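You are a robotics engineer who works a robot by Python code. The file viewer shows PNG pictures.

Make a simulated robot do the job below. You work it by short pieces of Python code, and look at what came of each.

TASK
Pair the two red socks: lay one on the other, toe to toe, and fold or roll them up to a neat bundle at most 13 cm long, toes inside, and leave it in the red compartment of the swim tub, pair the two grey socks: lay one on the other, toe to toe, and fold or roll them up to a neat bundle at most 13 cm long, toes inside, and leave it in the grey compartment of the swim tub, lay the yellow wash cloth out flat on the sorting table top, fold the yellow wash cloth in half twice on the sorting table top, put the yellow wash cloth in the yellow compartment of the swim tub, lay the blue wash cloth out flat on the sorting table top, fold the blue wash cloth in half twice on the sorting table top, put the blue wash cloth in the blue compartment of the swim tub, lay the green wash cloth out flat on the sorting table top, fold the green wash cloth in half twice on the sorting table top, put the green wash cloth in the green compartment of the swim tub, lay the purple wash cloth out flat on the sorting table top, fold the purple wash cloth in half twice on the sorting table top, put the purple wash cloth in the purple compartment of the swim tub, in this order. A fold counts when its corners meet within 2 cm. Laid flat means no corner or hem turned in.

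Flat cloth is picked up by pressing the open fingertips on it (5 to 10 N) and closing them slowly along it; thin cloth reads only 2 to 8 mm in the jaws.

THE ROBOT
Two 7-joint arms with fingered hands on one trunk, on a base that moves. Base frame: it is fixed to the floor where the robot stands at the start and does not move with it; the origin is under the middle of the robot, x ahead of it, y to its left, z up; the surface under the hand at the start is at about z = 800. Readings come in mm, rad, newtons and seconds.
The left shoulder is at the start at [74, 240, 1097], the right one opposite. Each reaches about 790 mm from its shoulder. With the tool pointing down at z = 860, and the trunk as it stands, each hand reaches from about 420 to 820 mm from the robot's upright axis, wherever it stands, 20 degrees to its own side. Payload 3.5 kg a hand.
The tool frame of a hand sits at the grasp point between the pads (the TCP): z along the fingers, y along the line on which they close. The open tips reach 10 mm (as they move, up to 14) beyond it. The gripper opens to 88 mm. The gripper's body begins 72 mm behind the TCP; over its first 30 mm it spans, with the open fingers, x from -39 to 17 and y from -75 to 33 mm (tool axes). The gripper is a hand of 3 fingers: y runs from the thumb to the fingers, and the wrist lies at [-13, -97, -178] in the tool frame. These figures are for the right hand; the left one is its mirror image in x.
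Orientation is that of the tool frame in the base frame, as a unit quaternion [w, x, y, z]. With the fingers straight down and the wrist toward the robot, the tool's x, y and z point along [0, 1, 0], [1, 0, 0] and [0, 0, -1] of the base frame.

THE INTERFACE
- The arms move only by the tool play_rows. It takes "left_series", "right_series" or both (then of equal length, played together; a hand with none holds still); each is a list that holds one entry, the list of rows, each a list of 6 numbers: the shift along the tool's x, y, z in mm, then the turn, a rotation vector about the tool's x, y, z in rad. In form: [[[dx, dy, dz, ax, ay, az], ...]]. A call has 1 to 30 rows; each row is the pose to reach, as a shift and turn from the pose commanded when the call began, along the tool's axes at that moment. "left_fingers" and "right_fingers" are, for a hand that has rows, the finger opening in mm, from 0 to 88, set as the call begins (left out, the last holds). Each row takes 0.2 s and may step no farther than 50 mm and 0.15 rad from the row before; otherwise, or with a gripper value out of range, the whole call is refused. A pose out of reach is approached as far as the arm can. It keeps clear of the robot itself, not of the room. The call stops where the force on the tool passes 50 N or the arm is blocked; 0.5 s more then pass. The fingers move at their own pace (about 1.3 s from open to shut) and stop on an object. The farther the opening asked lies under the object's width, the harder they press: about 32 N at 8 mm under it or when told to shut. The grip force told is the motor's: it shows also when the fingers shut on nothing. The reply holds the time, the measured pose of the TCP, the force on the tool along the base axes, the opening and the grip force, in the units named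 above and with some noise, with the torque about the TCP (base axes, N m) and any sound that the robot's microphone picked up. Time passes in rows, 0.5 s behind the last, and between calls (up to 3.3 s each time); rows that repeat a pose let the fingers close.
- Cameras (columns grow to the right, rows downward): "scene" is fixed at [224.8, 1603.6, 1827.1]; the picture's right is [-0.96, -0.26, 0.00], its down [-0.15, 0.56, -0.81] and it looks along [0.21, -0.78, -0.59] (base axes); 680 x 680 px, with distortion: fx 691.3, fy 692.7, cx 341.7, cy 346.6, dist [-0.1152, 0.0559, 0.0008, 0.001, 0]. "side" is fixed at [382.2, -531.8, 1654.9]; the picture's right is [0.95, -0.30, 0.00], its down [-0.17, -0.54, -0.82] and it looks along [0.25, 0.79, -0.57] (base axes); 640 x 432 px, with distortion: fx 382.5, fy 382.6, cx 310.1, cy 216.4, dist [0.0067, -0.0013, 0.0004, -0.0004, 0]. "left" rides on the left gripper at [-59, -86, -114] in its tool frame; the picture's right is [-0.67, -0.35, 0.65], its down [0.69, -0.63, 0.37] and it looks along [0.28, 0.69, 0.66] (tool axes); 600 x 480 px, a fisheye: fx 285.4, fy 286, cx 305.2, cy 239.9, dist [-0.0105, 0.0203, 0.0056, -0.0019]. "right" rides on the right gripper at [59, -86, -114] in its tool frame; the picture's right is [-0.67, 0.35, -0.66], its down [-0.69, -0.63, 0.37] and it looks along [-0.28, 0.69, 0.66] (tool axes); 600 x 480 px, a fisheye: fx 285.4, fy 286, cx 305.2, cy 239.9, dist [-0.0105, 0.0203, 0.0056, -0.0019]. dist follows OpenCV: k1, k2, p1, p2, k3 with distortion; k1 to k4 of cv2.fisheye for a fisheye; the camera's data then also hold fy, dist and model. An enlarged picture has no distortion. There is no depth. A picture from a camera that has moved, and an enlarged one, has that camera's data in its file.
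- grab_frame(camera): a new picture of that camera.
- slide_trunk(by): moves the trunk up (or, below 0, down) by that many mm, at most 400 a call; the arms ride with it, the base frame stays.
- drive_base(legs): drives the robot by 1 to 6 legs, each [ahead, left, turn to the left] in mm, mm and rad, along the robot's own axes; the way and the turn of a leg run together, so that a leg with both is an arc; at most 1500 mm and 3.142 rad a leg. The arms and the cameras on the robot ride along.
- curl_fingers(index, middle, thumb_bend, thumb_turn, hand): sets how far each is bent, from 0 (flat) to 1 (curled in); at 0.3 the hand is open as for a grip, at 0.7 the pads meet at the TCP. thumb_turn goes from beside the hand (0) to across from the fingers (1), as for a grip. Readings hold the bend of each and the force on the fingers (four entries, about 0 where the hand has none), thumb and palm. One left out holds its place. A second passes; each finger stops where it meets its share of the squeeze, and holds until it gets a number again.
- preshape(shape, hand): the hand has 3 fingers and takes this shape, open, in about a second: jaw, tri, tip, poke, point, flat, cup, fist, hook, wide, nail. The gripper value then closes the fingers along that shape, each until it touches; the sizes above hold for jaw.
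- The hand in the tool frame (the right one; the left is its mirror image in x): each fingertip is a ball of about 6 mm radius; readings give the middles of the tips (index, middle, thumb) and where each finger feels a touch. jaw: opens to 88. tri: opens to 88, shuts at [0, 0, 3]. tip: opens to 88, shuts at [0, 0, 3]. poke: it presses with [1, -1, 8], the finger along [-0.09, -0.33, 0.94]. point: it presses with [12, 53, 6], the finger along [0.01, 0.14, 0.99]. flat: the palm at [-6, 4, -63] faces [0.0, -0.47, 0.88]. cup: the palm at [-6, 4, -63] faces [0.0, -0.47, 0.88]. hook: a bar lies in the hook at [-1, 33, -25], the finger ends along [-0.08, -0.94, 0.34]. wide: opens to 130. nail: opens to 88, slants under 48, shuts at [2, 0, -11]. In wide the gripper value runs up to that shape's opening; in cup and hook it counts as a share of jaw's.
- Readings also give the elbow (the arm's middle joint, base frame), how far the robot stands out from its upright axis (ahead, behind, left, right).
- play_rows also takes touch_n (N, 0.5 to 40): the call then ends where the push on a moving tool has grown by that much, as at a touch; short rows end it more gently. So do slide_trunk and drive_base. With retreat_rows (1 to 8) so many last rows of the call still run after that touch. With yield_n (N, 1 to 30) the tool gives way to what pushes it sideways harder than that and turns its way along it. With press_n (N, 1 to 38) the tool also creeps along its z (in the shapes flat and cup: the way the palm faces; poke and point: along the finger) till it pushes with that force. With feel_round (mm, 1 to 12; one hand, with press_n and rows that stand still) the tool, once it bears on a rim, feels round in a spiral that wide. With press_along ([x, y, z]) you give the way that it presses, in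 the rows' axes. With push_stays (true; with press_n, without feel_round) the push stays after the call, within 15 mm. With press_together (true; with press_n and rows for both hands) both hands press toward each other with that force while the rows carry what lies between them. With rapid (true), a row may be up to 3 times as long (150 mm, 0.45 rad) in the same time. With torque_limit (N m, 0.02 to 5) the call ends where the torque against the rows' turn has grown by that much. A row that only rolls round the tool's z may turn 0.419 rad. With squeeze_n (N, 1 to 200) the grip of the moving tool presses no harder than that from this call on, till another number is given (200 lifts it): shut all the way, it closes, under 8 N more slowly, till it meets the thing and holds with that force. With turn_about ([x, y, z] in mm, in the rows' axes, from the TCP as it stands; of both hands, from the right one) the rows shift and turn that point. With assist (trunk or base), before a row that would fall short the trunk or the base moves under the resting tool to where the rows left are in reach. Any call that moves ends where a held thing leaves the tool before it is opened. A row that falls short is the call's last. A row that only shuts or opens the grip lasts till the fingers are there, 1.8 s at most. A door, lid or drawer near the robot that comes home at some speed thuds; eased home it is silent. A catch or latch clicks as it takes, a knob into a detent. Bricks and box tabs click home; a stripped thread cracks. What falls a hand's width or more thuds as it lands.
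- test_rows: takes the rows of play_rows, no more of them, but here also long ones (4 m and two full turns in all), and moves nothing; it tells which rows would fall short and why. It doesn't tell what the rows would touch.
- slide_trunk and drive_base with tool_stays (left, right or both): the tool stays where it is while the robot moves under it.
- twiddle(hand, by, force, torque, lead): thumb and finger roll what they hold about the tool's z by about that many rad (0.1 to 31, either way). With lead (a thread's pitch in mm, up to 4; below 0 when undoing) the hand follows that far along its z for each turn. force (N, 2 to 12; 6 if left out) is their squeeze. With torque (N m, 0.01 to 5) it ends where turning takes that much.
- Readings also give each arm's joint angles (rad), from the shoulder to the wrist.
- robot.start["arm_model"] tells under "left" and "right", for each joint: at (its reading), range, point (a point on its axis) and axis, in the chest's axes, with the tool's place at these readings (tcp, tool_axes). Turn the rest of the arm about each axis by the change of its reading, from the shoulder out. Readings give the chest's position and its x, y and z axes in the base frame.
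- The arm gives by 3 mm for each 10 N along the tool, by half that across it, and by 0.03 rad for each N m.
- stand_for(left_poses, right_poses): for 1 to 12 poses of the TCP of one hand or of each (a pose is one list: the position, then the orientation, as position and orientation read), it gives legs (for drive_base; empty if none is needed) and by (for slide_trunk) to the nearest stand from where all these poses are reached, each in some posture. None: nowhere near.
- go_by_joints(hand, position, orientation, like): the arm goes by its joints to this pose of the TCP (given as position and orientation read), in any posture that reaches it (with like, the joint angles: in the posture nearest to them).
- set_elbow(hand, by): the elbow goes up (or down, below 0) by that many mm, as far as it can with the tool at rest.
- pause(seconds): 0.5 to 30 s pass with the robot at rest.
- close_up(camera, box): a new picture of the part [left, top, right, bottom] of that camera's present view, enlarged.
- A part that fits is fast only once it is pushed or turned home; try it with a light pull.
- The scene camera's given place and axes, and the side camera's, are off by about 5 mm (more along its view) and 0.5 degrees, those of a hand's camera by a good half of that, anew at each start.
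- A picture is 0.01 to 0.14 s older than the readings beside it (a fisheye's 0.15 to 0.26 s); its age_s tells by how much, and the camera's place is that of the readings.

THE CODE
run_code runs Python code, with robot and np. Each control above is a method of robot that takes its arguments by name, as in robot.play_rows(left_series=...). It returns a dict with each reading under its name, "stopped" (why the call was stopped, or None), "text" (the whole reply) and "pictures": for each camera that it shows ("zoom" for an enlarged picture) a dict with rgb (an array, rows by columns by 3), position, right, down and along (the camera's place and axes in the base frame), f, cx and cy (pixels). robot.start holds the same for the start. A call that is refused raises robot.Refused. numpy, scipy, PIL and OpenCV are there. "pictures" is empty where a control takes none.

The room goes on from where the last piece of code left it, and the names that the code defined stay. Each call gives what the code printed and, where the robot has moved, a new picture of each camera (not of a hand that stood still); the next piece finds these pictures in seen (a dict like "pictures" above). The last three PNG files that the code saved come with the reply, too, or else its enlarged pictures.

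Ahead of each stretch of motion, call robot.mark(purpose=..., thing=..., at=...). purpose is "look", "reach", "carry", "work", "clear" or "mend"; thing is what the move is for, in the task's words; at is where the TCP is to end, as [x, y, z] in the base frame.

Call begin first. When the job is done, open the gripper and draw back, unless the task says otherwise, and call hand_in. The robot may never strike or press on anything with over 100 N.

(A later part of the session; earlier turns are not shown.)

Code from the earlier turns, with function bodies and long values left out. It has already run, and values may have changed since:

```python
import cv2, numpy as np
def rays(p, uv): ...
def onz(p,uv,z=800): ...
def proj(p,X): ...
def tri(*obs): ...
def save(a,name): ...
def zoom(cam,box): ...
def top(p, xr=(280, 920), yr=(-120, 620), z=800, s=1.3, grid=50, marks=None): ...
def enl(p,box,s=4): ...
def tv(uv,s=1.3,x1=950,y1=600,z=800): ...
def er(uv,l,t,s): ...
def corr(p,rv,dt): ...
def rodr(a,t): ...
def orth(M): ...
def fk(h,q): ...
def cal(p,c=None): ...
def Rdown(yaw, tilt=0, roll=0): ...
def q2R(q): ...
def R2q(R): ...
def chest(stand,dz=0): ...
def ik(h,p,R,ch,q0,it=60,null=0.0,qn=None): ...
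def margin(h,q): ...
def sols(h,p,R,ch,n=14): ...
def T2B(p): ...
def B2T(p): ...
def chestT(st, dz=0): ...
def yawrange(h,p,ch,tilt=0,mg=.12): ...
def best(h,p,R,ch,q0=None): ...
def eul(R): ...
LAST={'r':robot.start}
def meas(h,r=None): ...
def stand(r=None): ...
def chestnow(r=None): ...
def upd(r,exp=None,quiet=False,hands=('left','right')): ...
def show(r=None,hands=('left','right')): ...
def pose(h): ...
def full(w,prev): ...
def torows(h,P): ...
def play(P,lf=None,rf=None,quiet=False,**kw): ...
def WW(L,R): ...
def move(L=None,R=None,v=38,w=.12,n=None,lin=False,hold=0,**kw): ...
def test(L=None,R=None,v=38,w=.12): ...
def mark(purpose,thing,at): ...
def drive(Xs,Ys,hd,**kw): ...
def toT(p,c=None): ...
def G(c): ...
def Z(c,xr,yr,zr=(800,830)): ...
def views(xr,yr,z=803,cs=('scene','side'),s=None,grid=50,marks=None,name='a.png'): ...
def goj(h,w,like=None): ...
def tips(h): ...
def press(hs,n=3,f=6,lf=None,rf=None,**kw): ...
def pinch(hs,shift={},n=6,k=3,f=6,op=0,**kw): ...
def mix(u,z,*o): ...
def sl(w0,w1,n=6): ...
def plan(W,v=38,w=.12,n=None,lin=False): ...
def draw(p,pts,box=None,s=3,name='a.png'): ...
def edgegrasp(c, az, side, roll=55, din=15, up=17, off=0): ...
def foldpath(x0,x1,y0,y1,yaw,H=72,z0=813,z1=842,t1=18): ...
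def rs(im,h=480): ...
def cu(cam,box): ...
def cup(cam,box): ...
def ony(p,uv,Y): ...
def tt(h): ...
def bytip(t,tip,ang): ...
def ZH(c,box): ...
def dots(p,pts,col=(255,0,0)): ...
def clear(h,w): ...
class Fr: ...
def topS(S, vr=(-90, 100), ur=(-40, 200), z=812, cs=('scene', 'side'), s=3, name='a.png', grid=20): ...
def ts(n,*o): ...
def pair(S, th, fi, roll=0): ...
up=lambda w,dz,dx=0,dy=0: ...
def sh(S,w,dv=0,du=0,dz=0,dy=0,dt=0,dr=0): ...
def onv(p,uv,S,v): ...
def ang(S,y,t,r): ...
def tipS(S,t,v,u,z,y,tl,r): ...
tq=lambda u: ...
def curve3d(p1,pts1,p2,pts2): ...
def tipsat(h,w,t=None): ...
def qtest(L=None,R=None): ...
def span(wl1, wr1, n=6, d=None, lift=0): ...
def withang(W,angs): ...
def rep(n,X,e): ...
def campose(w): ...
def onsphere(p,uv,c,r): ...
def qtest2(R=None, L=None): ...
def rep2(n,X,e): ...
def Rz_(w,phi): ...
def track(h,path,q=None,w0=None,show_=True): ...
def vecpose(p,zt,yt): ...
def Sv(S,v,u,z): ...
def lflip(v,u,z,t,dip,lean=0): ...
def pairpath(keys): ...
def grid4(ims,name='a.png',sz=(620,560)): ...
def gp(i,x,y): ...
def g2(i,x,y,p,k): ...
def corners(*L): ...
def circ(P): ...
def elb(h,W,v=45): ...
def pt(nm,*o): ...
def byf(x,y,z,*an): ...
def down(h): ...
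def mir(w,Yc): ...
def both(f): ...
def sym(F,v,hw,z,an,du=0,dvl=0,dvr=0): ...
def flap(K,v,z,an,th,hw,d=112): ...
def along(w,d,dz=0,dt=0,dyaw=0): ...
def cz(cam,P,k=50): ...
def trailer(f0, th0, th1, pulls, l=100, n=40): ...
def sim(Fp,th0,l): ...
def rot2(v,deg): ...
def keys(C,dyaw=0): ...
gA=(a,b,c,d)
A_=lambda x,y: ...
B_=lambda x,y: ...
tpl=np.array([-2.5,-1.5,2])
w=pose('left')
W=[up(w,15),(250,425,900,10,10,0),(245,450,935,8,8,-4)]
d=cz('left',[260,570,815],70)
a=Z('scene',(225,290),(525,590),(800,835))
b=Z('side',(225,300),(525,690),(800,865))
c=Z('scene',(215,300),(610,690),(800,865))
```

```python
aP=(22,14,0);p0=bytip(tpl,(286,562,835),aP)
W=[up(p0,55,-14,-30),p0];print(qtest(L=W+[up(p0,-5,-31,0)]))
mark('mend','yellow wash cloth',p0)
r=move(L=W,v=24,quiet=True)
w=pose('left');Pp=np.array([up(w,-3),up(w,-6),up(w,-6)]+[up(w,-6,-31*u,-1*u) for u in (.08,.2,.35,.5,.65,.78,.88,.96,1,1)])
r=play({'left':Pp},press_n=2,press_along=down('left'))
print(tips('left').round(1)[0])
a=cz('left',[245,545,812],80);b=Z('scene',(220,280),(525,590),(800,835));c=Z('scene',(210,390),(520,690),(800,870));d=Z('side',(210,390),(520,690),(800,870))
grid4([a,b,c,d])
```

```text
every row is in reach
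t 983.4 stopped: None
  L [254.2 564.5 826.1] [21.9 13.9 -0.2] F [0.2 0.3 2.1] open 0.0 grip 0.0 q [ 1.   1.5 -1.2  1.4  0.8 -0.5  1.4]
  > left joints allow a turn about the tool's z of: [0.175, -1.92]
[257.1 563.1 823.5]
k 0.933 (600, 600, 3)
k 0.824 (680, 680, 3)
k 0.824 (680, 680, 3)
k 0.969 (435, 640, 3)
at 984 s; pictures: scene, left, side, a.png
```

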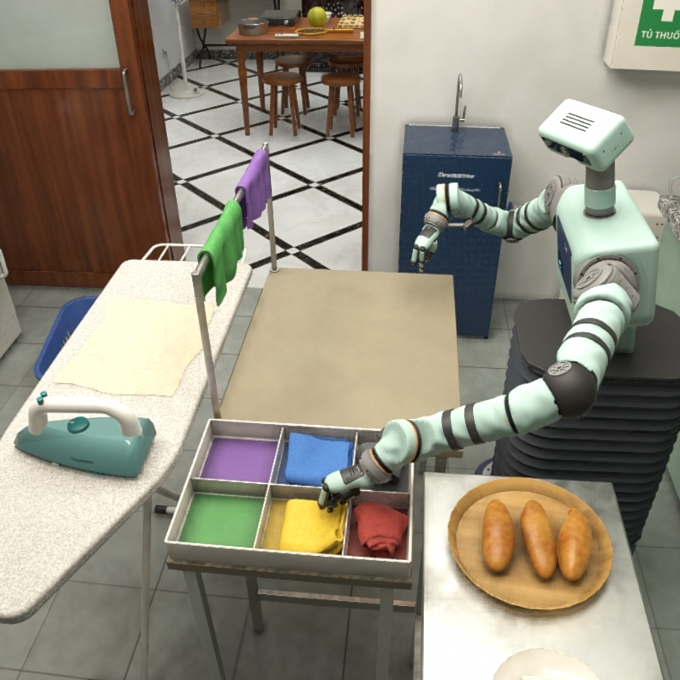

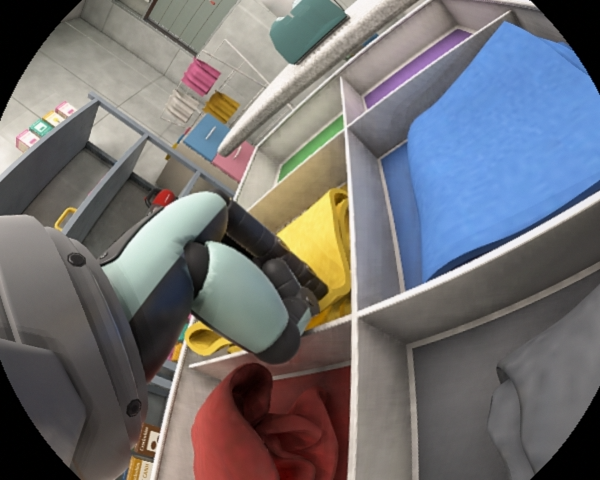

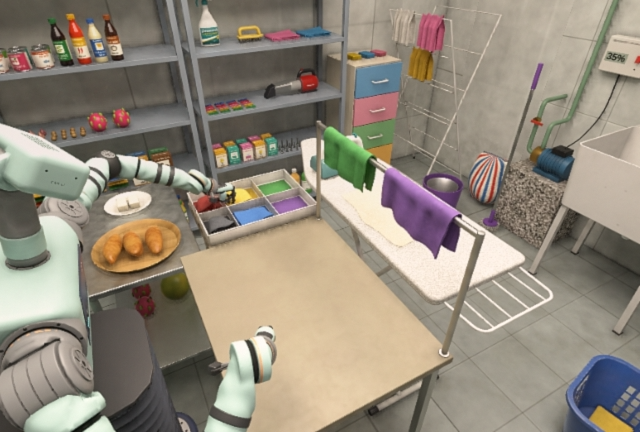

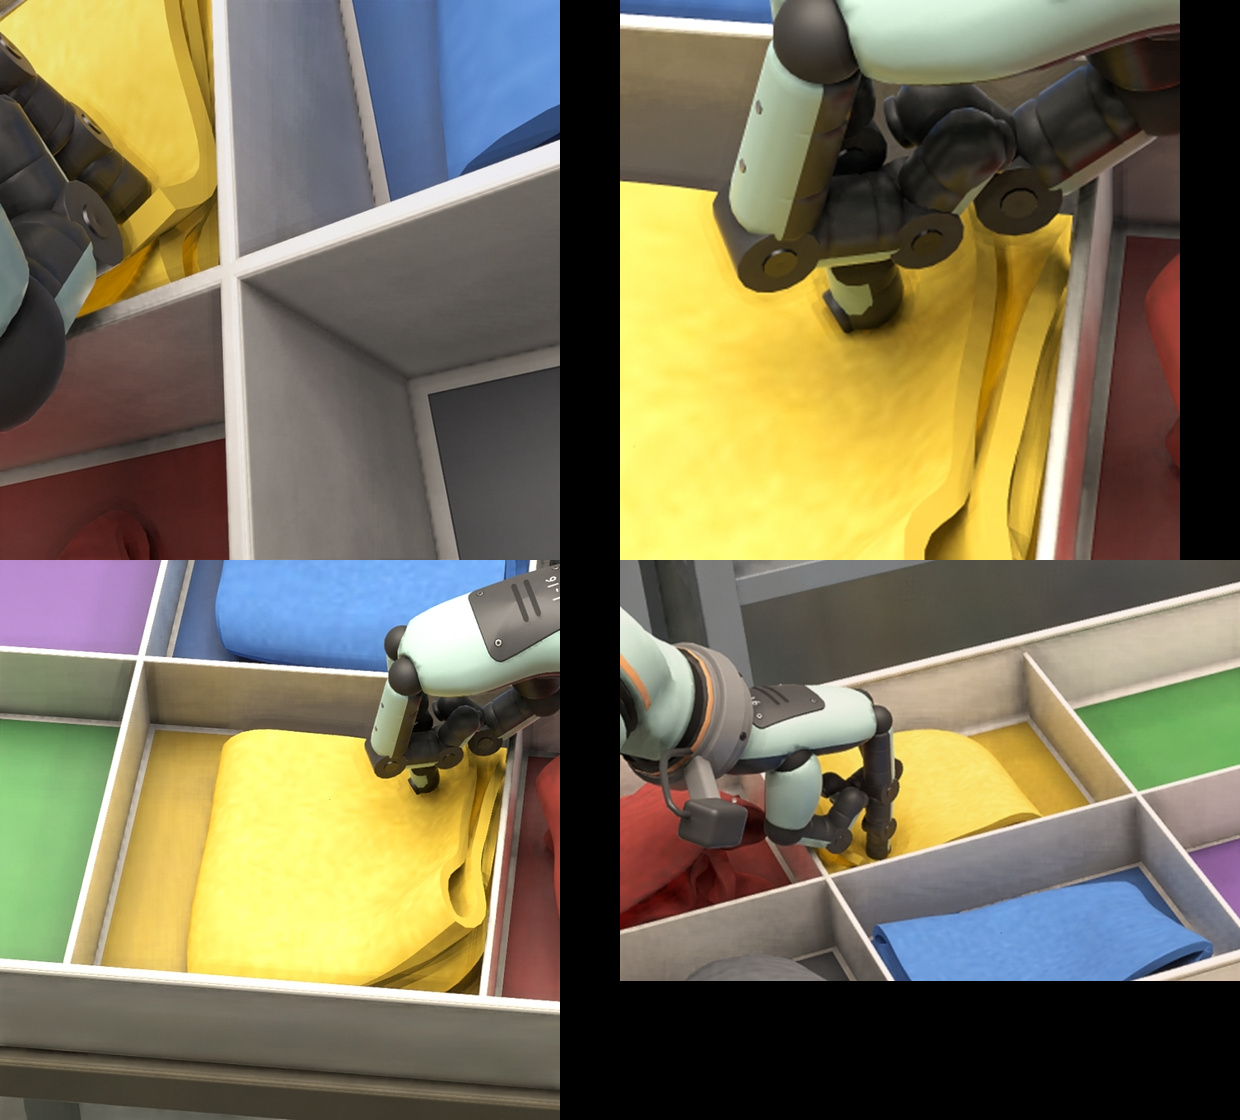

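```python
w=pose('left');W=[up(w,15),(268,585,890,16,8,0),(285,600,935,10,2,-4)]
print(qtest(L=W));mark('clear','yellow wash cloth',W[-1])
r=move(L=W,v=20)
a=cz('left',[235,540,820],28);b=Z('scene',(220,270),(525,570),(805,835));c=Z('scene',(210,390),(520,690),(800,870));d=Z('side',(210,390),(520,690),(800,870))
grid4([a,b,c,d])
```

```text
every row is in reach
t 985.7 stopped: None
  L [285.  602.2 934.5] [10.   2.  -4.2] F [-0.4 -0.2 -0.3] open 0.0 grip 0.1 q [ 1.3  1.4 -1.2  0.8  2.2 -1.   0.1]
  > left joints allow a turn about the tool's z of: [0.175, -1.396]
k 0.933 (600, 600, 3)
k 0.824 (680, 680, 3)
k 0.824 (680, 680, 3)
k 0.969 (435, 640, 3)
at 986 s; pictures: scene, left, side, a.png
```

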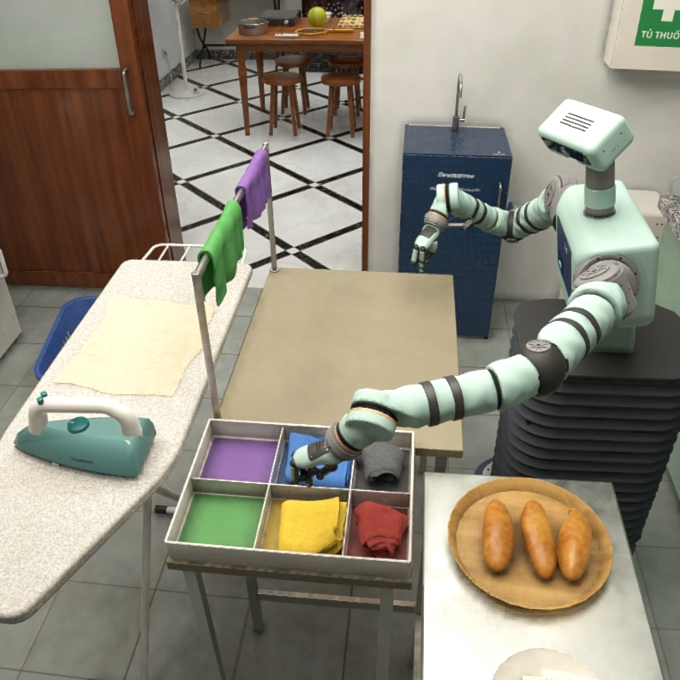

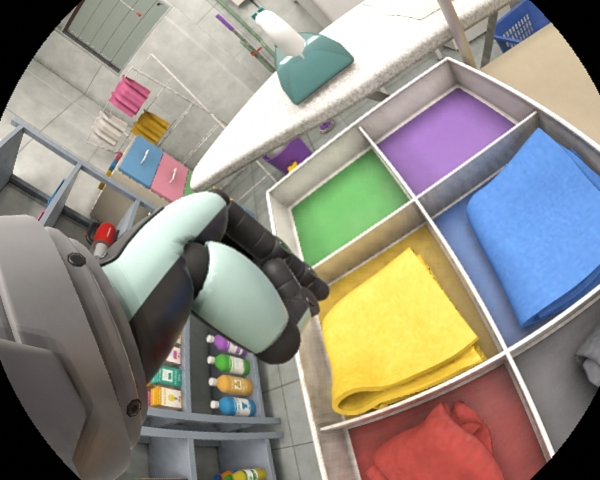

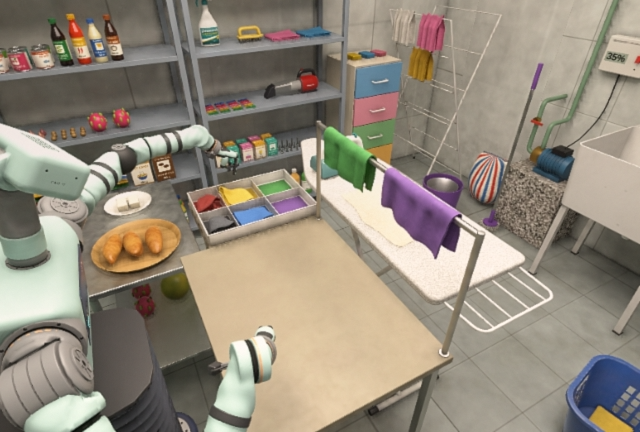

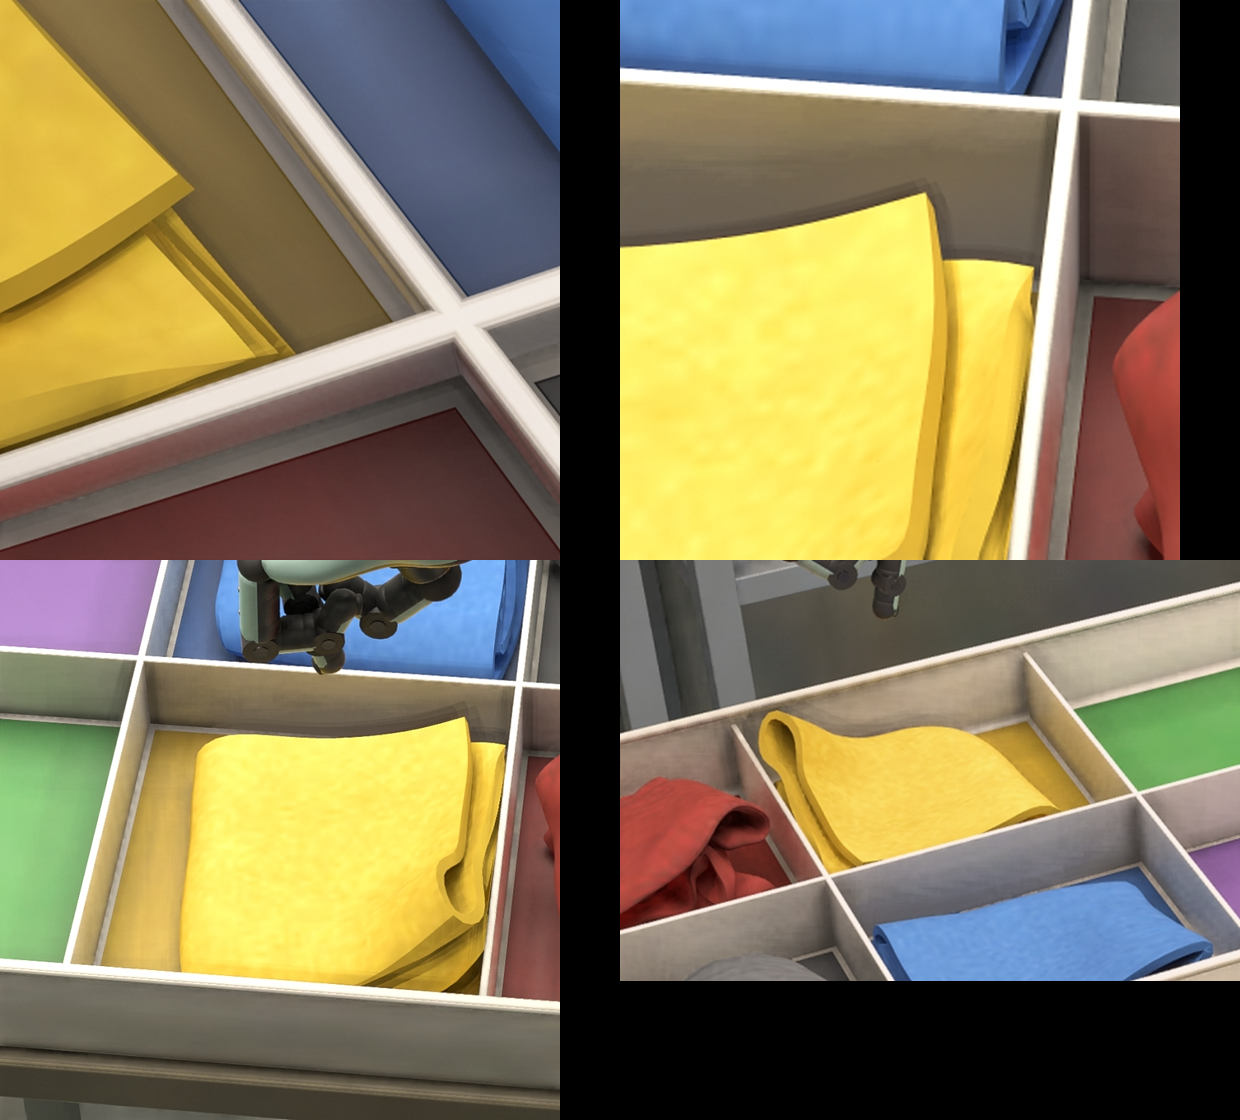

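```python
KS=[.933,.824,.824,.969]
T1=pt('T1',gp(0,180,174),gp(1,926,192));T2=pt('T2',gp(0,255,353),gp(1,1033,267));print(np.linalg.norm((T1-T2)[:2]),np.linalg.norm(T1-T2))
print('T3',onz(*gp(0,285,352),T2[2]-6).round())
pt('flap crease top',gp(2,455,910),gp(3,778,713))
```

```text
T1 [242. 541. 834.] [0.3, 0.3]
T2 [226. 545. 824.] [0.5, 0.5]
17.1781014857699 20.062496312096428
T3 [226. 543. 818.]
flap crease top [236. 653. 857.] [2.2, 2.2]
at 986 s; pictures: none, as the robot has not moved
```

```python
KS=[.969,.824,.933,.933];a,b,c,d=gA
for uv in [(908,435),(925,410),(941,385),(938,350),(975,318),(983,265),(1002,245),(1007,218)]: print('scene',onz(*gp(1,*uv),1072).round())
for uv in [(377,340),(370,331),(355,322),(340,315),(333,298),(210,210),(225,222),(240,235),(268,245)]: print('side',onz(*gp(0,*uv),1073).round())
```

```text
scene [ 512.  278. 1072.]
scene [ 509.  253. 1072.]
scene [ 506.  228. 1072.]
scene [ 516.  193. 1072.]
scene [ 504.  157. 1072.]
scene [ 512.   97. 1072.]
scene [ 506.   73. 1072.]
scene [ 510.   40. 1072.]
side [ 512.   53. 1073.]
side [ 514.   65. 1073.]
side [ 512.   80. 1073.]
side [ 508.   93. 1073.]
side [ 516.  114. 1073.]
side [ 506.  272. 1073.]
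side [ 506.  249. 1073.]
side [ 506.  226. 1073.]
side [ 516.  202. 1073.]
at 986 s; pictures: none, as the robot has not moved
```

```python
gL=(509,254,1090,45,0,-75);gR=(510,70,1094,-45,0,75)
for h,g,sx in(('left',gL,-1),('right',gR,1)):
    Rm=Rdown(*g[3:]);print(h,(np.array([[5*sx,23,3],[-9*sx,24,3],[0,-25,3],[0,42,-35],[0,33,-72]])@Rm.T+g[:3]).round().tolist(),clear(h,g)[3].round(),clear(h,g)[5].round())
s=stand();D=np.array([-268-s[0],85-s[1]])
def shf(W,D): return [(w[0]-D[0],w[1]-D[1])+tuple(w[2:]) for w in W]
Ym=162
WL=[(400,330,1030,30,0,-55),up(gL,-45,-40,5),up(gL,-45),gL,(440,254,1095,42,-5,-70),(350,254,1100,40,-12,-62),(280,254,1085,42,-18,-52),(230,254,1010,48,-26,-36),(170,254,920,56,-35,-18),(110,254,840,64,-42,-2)]
WR=[(340,-20,1000,0,0,55)]+[mir(w,Ym) for w in WL[1:]]
print(qtest2(L=shf(WL,D),R=shf(WR,D)))
q=track('left',shf(WL,D));q=track('right',shf(WR,D))
```

```text
left [[528.0, 267.0, 1094.0], [526.0, 271.0, 1081.0], [493.0, 234.0, 1089.0], [515.0, 308.0, 1099.0], [483.0, 327.0, 1109.0]] [ 316.  309. 1124.] [ 381.  260. 1176.]
right [[529.0, 57.0, 1098.0], [527.0, 53.0, 1085.0], [494.0, 90.0, 1093.0], [516.0, 16.0, 1103.0], [484.0, -3.0, 1113.0]] [ 317.   15. 1128.] [ 382.   64. 1180.]
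right hand would fall short: row 8, 9, 10 (row 8: the arm would meet the robot's body; short by 70.0 mm and 0.262 rad; another posture of the arm reaches the last pose; with assist the robot looks for a place from which the rows are in reach)
[ 1.   1.1 -0.5  1.7  1.2 -1.   1.8] 0.0 elb [ -66.  466. 1042.] z [ 0.4 -0.7 -0.6] y [0.9 0.5 0. ] wr [ 175.  332. 1121.]
[ 0.9  0.3 -0.   1.5  0.5 -1.   1.9] 0.0 elb [-24. 291. 926.] z [ 0.7 -0.7 -0.3] y [0.7 0.7 0. ] wr [ 212.  232. 1079.]
[ 1.1  0.3  0.   1.3  0.4 -0.9  1.8] 0.0 elb [ -1. 278. 953.] z [ 0.7 -0.7 -0.3] y [0.7 0.7 0. ] wr [ 252.  227. 1079.]
[ 1.1  0.3  0.   1.3  0.5 -1.   1.8] 0.0 elb [ 12. 277. 974.] z [ 0.7 -0.7 -0.3] y [0.7 0.7 0. ] wr [ 252.  227. 1124.]
[ 1.   0.4  0.   1.6  0.7 -1.4  2. ] 0.0 elb [ -5. 300. 953.] z [ 0.6 -0.7 -0.3] y [ 0.7  0.7 -0.1] wr [ 192.  238. 1152.]
[ 1.   0.6 -0.   1.9  1.2 -1.9  2.4] 0.0 elb [-19. 355. 964.] z [ 0.5 -0.7 -0.5] y [ 0.8  0.6 -0.2] wr [ 119.  246. 1191.]
[ 1.2  1.3 -0.6  2.1  1.5 -1.6  2.8] 0.0 elb [ -65.  477. 1118.] z [ 0.4 -0.7 -0.6] y [ 0.7  0.6 -0.3] wr [  70.  241. 1209.]
[ 1.5  1.4 -1.1  2.2  1.7 -1.5  2.9] 0.0 elb [ -76.  480. 1171.] z [ 0.2 -0.7 -0.7] y [ 0.6  0.7 -0.4] wr [  62.  228. 1175.]
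[ 1.5  1.4 -1.3  2.2  1.8 -1.4  2.8] 0.0 elb [ -67.  475. 1163.] z [-0.1 -0.6 -0.8] y [ 0.5  0.7 -0.6] wr [  58.  222. 1111.]
[ 1.4  1.3 -1.5  2.2  1.8 -1.4  2.8] 0.0 elb [ -59.  472. 1128.] z [-0.3 -0.6 -0.7] y [ 0.3  0.7 -0.7] wr [  49.  222. 1037.]
[ 1.   0.8 -0.4  1.7  1.5 -1.   1.3] 0.0 elb [ -40. -412.  992.] z [ 0.   0.8 -0.6] y [1. 0. 0.] wr [ 178. -255. 1091.]
[ 1.1  0.1 -0.2  1.4  0.1 -1.1  2.2] 0.0 elb [  -4. -206.  945.] z [ 0.7  0.7 -0.3] y [ 0.7 -0.7  0. ] wr [ 212.  -73. 1079.]
[ 1.2  0.1 -0.2  1.1  0.  -0.9  2.2] 0.0 elb [  14. -192.  977.] z [ 0.7  0.7 -0.3] y [ 0.7 -0.7  0. ] wr [ 252.  -68. 1079.]
[ 1.3  0.1 -0.2  1.1  0.1 -1.   2.2] 0.0 elb [  25. -192.  999.] z [ 0.7  0.7 -0.3] y [ 0.7 -0.7  0. ] wr [ 252.  -68. 1124.]
[ 1.2  0.2 -0.2  1.5  0.4 -1.4  2.2] 0.0 elb [  14. -214.  972.] z [ 0.6  0.7 -0.3] y [ 0.7 -0.7 -0.1] wr [ 192.  -78. 1152.]
[ 1.1  0.2 -0.2  1.8  0.8 -2.   2.5] 0.0 elb [   7. -215.  960.] z [ 0.5  0.7 -0.5] y [ 0.8 -0.6 -0.2] wr [ 119.  -86. 1191.]
[ 1.1 -0.2 -0.   2.   0.9 -2.7  2.6] 0.0 elb [ -28. -127.  944.] z [ 0.4  0.7 -0.6] y [ 0.7 -0.6 -0.3] wr [  70.  -81. 1209.]
[ 1.  -0.4  0.2  2.   0.7 -2.9  2.4] 128.8 elb [-69. -83. 929.] z [ 0.2  0.7 -0.7] y [ 0.6 -0.7 -0.4] wr [  62.  -69. 1175.]
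[ 0.9 -0.4  0.3  2.2  0.3 -2.9  2.1] 347.5 elb [-89. -93. 904.] z [-0.1  0.6 -0.8] y [ 0.5 -0.7 -0.6] wr [  58.  -63. 1111.]
[ 0.6 -0.4  0.2  2.2  0.2 -2.9  2.1] 409.7 elb [-140. -107.  865.] z [-0.3  0.6 -0.7] y [ 0.3 -0.7 -0.7] wr [  49.  -63. 1037.]
at 986 s; pictures: scene, side
```

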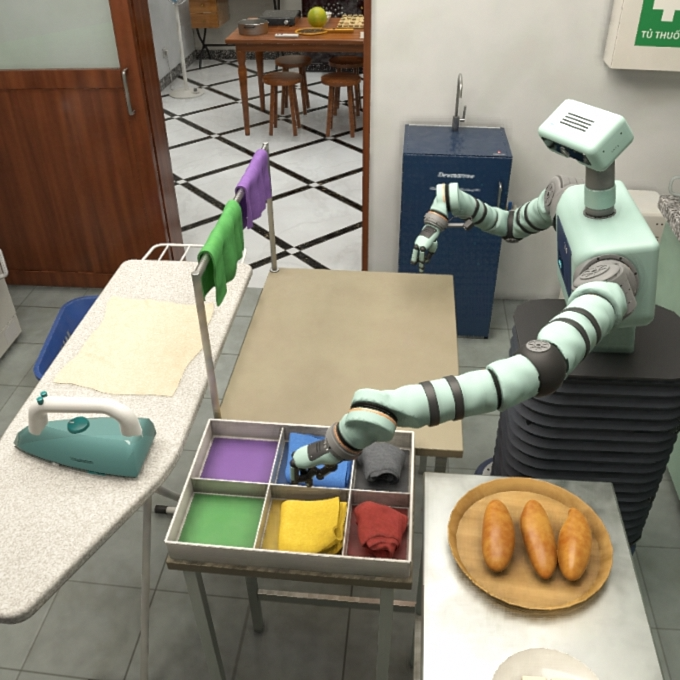

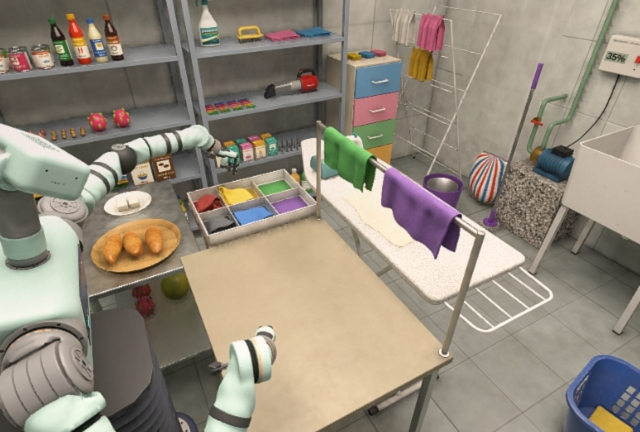

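```python
mark('reach','green wash cloth',gL)
r=robot.preshape(shape='jaw',hand='left');LAST['r']=r
r=robot.preshape(shape='jaw',hand='right');LAST['r']=r
pL=shf([up(gL,-48,-75,8)],D)[0];pR=shf([up(gR,-48,-75,-8)],D)[0]
WL=[(290,500,975,18,2,-22),(320,330,1020,34,0,-55),pL];WR=[(170,-150,945,30,6,22),(280,-70,1005,-12,0,56),pR]
print(qtest2(L=WL,R=WR))
r=move(L=WL,R=WR,lf=32,rf=32,v=36)
r=drive(-268,85,0)
a=Z('side',(440,560),(20,320),(1030,1200));b=Z('scene',(440,560),(20,320),(1030,1200));c=G('left');d=G('right')
grid4([a,b,c,d])
```

```text
every row is in reach
t 993.6 stopped: None
  L [ 367.7  178.7 1044.4] [ 45.   -0.  -75.2] F [ 0.5  0.3 -0.8] open 31.8 grip 0.1 q [ 1.1  0.9 -0.7  1.7  0.5 -1.   2.7]
  R [ 368.5  -21.8 1044.8] [-44.7  -0.   74.8] F [-1.2 -0.2 -0.3] open 31.7 grip 0.0 q [ 1.   0.2 -0.3  1.6  0.2 -1.2  2.3]
  > left joints allow a turn about the tool's z of: [0.873, -2.269] | right joints allow a turn about the tool's z of: [1.396, -5.76]
t 995.4 stopped: None
  L [ 433.   257.6 1044.6] [ 44.5   0.1 -75.1] F [-0.2 -0.7  0.3] open 31.8 grip 0.0 q [ 1.1  0.9 -0.7  1.7  0.5 -1.   2.7]
  R [ 432.5   59.  1046.3] [-44.9  -0.2  74.8] F [ 0.5  0.3 -0.1] open 31.7 grip 0.1 q [ 1.   0.2 -0.3  1.6  0.2 -1.2  2.3]
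stand [-271.    86.1    0. ]
k 0.969 (435, 640, 3)
k 0.824 (680, 680, 3)
k 1.033 (480, 600, 3)
k 1.033 (480, 600, 3)
at 995 s; pictures: scene, right, left, side, a.png
```

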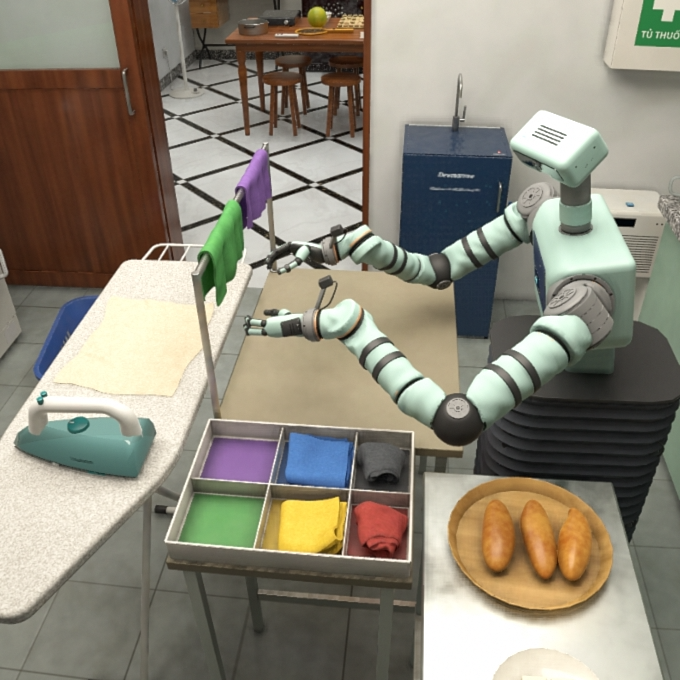

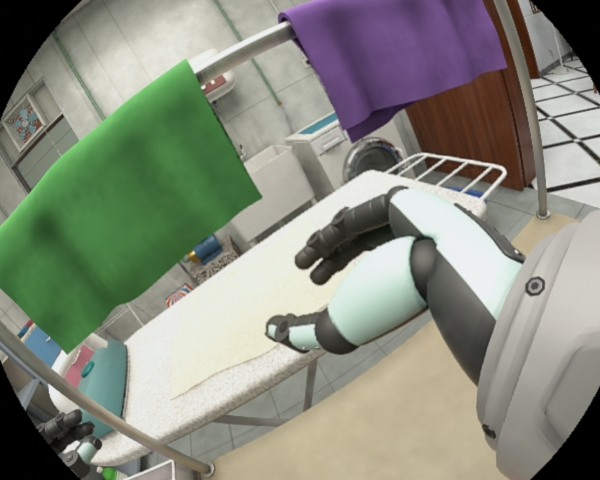

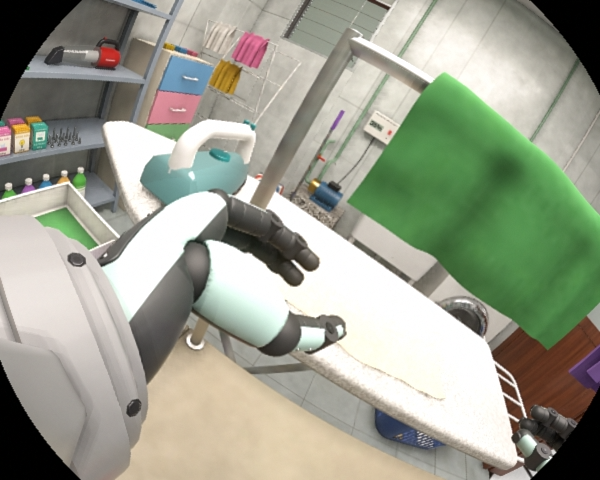

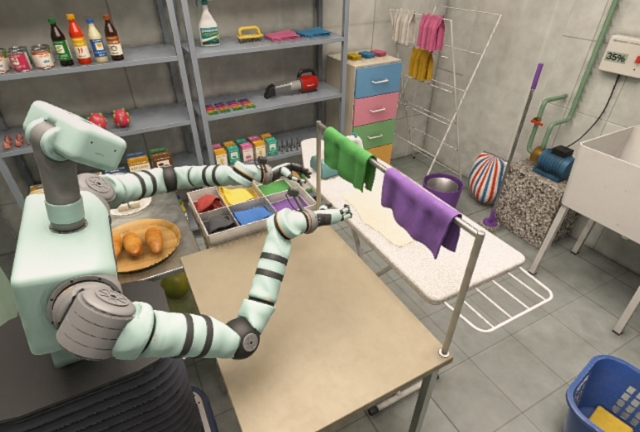

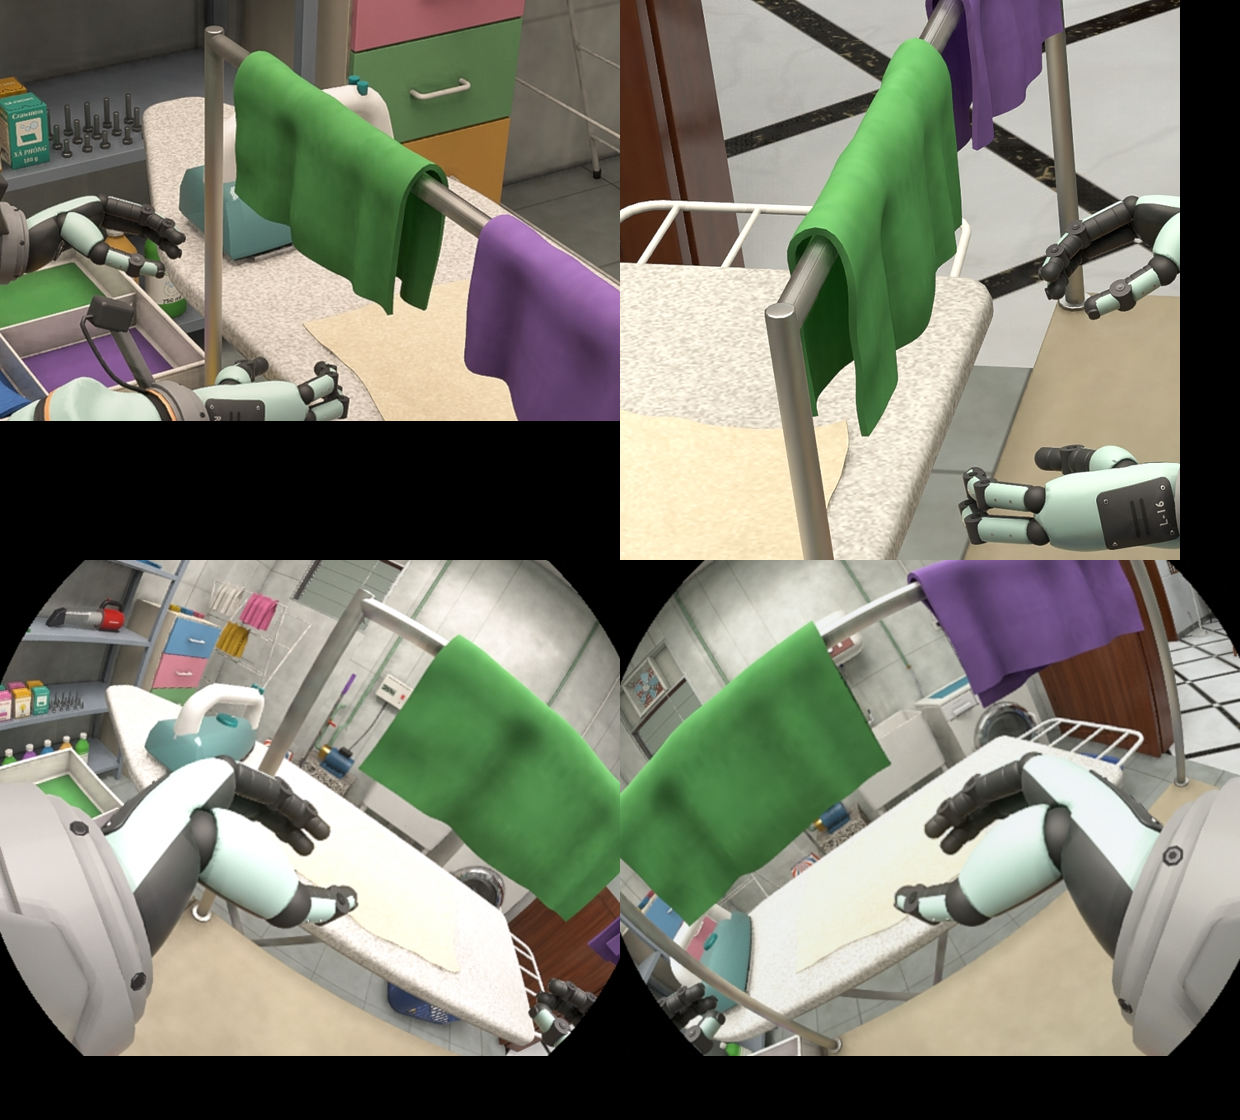

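```python
KS=[.969,.824,1.033,1.033]
pt('GL hands',gp(2,360,769),gp(3,689,925));pt('GR hands',gp(2,566,921),gp(3,891,763));pt('GL all',gp(2,360,769),gp(3,689,925),gp(1,865,435),gp(0,235,196));pt('GR all',gp(2,566,921),gp(3,891,763),gp(0,390,314))
```

```text
GL hands [ 508.  275. 1074.] [0.3, 0.3]
GR hands [ 505.   42. 1080.] [0.4, 0.4]
GL all [ 510.  276. 1072.] [2.1, 1.7, 2.3, 3.8]
GR all [ 505.   42. 1081.] [0.3, 1.0, 0.8]
at 995 s; pictures: none, as the robot has not moved
```

```python
gL=(507,251,1092,45,0,-75);gR=(506,66,1098,-45,0,75)
WL=[up(gL,-46,-20,2),up(gL,-34,-1,0),gL];WR=[up(gR,-46,-20,-2),up(gR,-34,-1,0),gR]
print(qtest(L=WL,R=WR));mark('reach','green wash cloth',gL)
r=move(L=WL,R=WR,v=16)
print(tips('left').round(),tips('right').round())
a=Z('side',(470,560),(20,300),(1050,1130));b=Z('scene',(470,560),(20,300),(1050,1130));c=ZH('left',[230,180,410,360]);d=ZH('right',[190,180,370,360])
grid4([a,b,c,d])
```

```text
every row is in reach
t 998.0 stopped: None
  L [ 505.7  252.6 1091.3] [ 45.2  -0.1 -75.1] F [-0.5  0.1 -0.2] open 31.8 grip 0.1 q [ 1.3  0.8 -0.7  1.4  0.6 -0.9  2.5]
  R [ 505.6   65.2 1097.6] [-44.9  -0.2  74.8] F [-0.3  0.5 -0.2] open 31.7 grip 0.1 q [ 1.3  0.2 -0.3  1.2  0.2 -1.1  2.3]
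  > left joints allow a turn about the tool's z of: [1.745, -1.571] | right joints allow a turn about the tool's z of: [1.396, -1.92]
[[ 524.  265. 1095.]
 [ 522.  268. 1082.]
 [ 492.  236. 1091.]] [[ 524.   53. 1102.]
 [ 521.   49. 1088.]
 [ 492.   84. 1097.]]
k 0.969 (435, 640, 3)
k 0.824 (680, 680, 3)
k 0.933 (600, 600, 3)
k 0.933 (600, 600, 3)
at 998 s; pictures: scene, right, left, side, a.png
```

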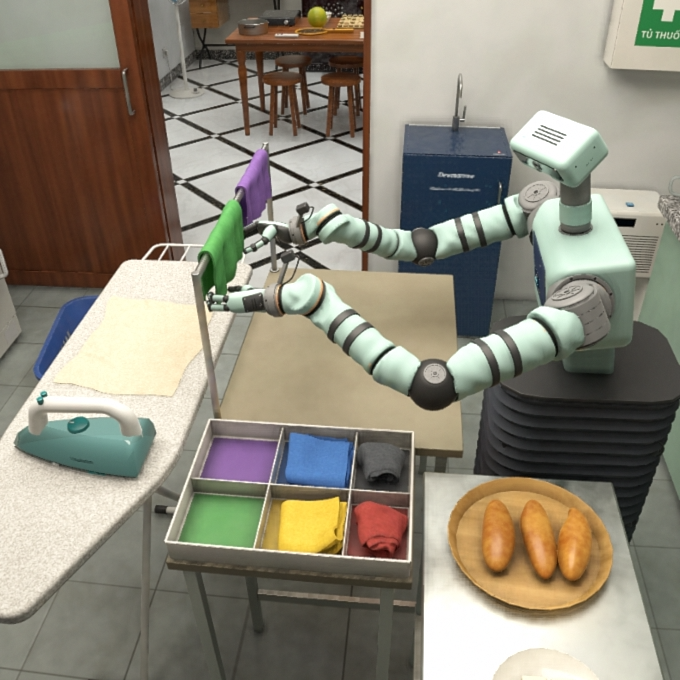

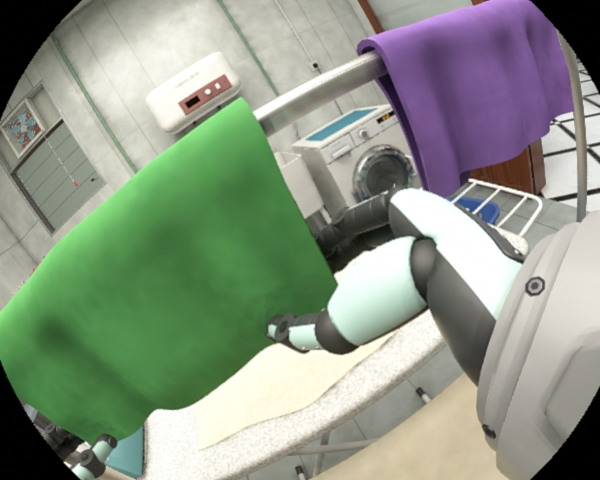

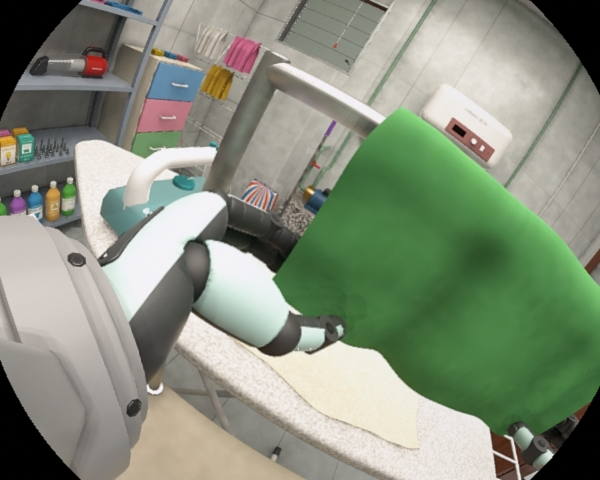

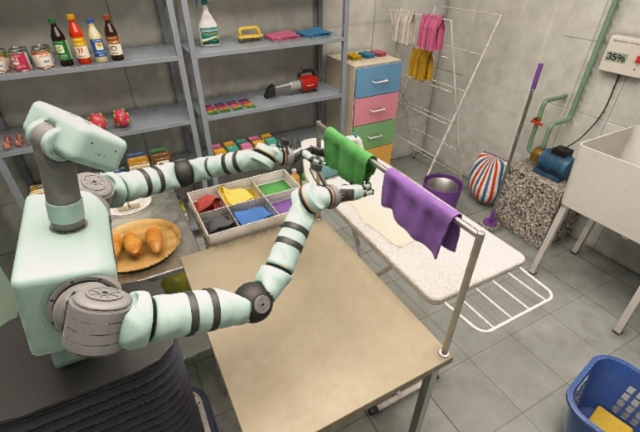

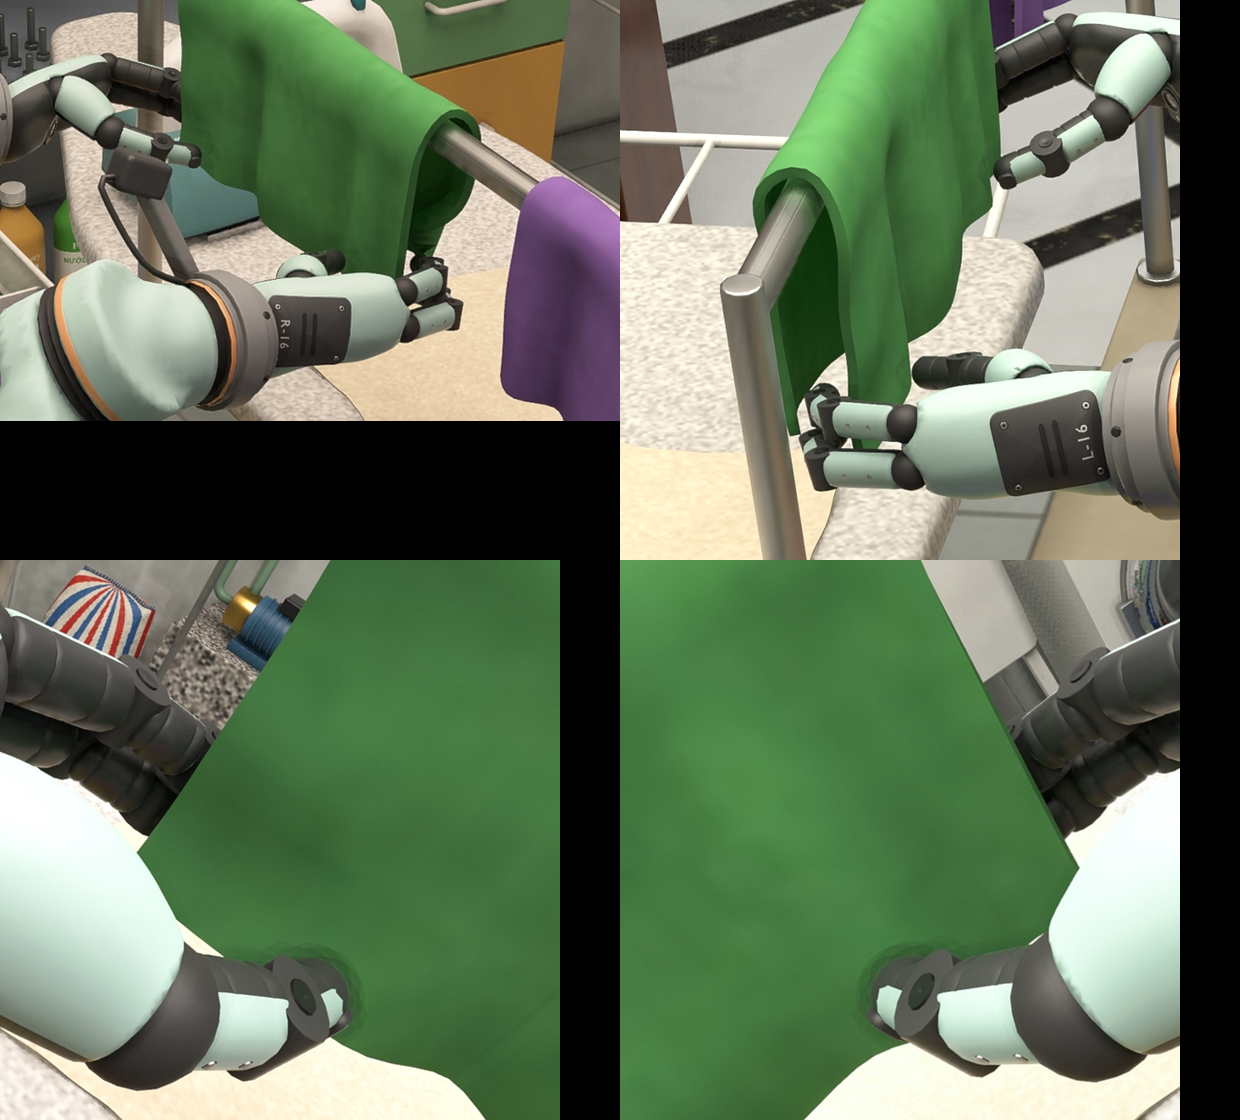

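```python
a=Z('side',(500,545),(30,70),(1080,1130));b=Z('scene',(500,545),(30,70),(1080,1130));c=cz('left',[520,55,1100],30);d=ZH('right',[290,200,370,280])
grid4([a,b,c,d])
```

```text
k 0.969 (435, 640, 3)
k 0.824 (680, 680, 3)
k 0.933 (600, 600, 3)
k 0.933 (600, 600, 3)
at 998 s; pictures: a.png
```

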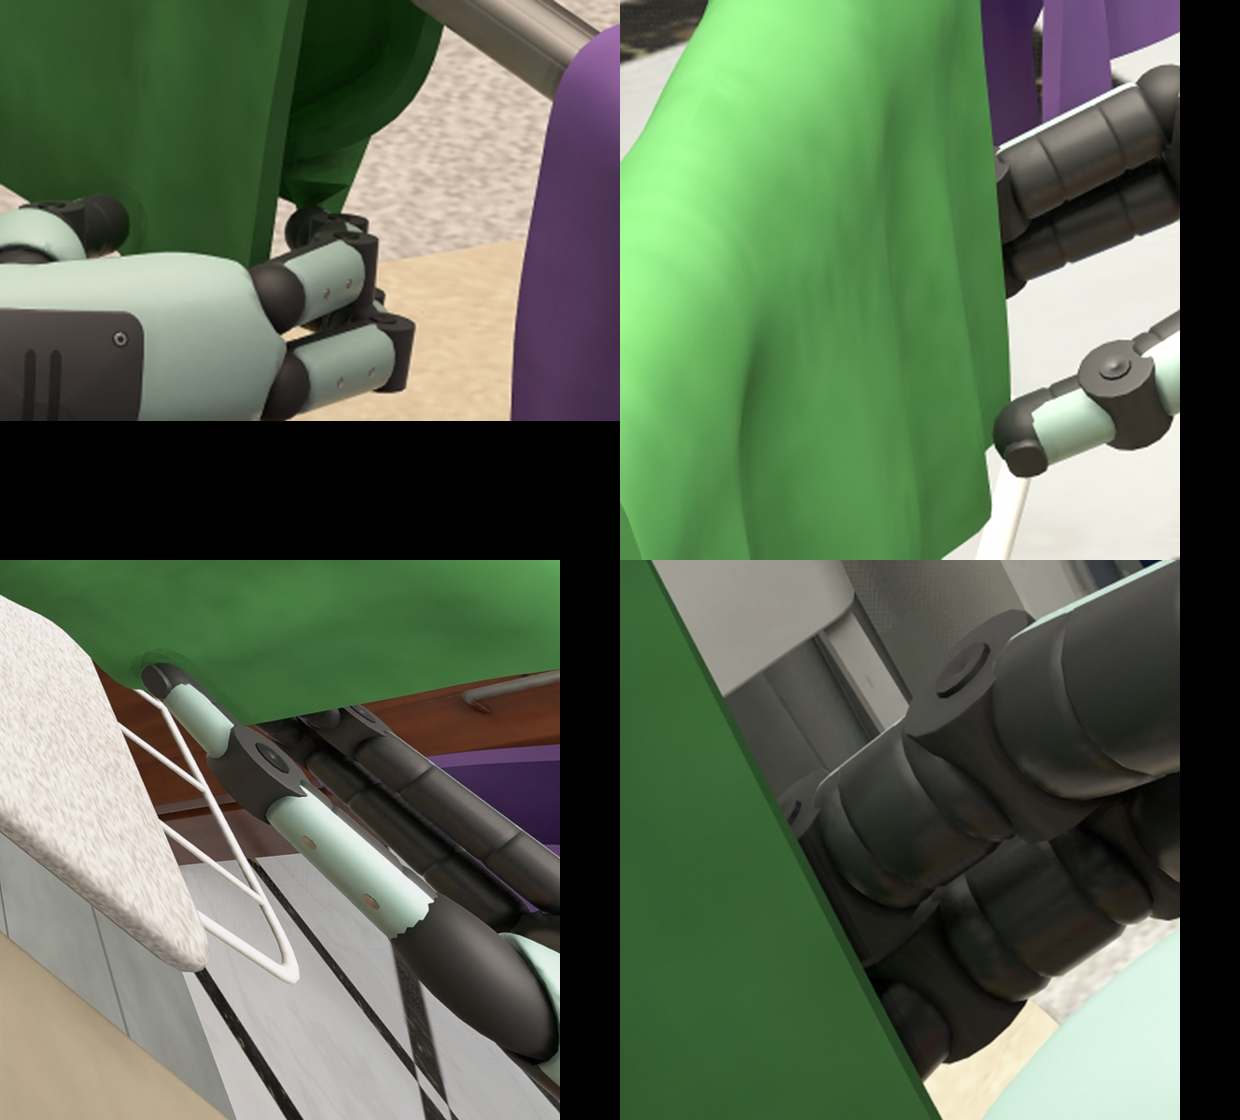

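```python
wl=pose('left');wr=pose('right')
PL=np.array([up(wl,0,-.5*k,0) for k in (1,2,3,4,4,4,4)]);PR=np.array([up(wr,-.4*k,-1.2*k,0) for k in (1,2,3,4,4,4,4)])
r=play({'left':PL,'right':PR},lf=0,rf=0,quiet=True)
print(r['left_finger_force'],r['right_finger_force'],tt('left'),tt('right'))
mark('carry','green wash cloth',(100,-109,835))
r=move(L=[(470,252,1096,44,-3,-73)],R=[(470,64,1100,-44,-3,73)],v=12)
print(tt('left'),tt('right'))
a=Z('side',(440,560),(20,300),(1050,1190));b=Z('scene',(440,560),(20,300),(1050,1190));c=ZH('left',[230,180,410,360]);d=ZH('right',[190,180,370,360])
grid4([a,b,c,d])
```

```text
31.9 32.0 [[ -5.1   1.1   2.4]
 [  7.8   0.4   4.4]
 [  0.3 -11.    3.4]] [[  6.1   4.8   4.4]
 [-10.6   3.1   4.1]
 [ -1.1  -7.9   3.6]]
t 1001.6 stopped: None
  L [ 470.4  253.9 1098.5] [ 44.2  -3.  -72.9] F [ 0.3  0.1 -0.7] open 0.0 grip 31.6 q [ 1.2  0.9 -0.7  1.5  0.7 -1.   2.5]
  R [ 471.8   62.5 1099. ] [-44.1  -2.7  72.9] F [ 0.7 -0.8 -0.8] open 0.2 grip 31.8 q [ 1.2  0.2 -0.3  1.4  0.3 -1.3  2.3]
  > left joints allow a turn about the tool's z of: [2.269, -0.873] | right joints allow a turn about the tool's z of: [1.571, -2.443]
[[-4.9  2.1  3.6]
 [ 9.2 -1.3  4.7]
 [ 0.1 -9.   3.9]] [[ 6.1  4.8  4.4]
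 [-9.1  1.5  4.3]
 [-0.3 -6.6  3.8]]
k 0.969 (435, 640, 3)
k 0.824 (680, 680, 3)
k 0.933 (600, 600, 3)
k 0.933 (600, 600, 3)
at 1003 s; pictures: scene, right, left, side, a.png
```

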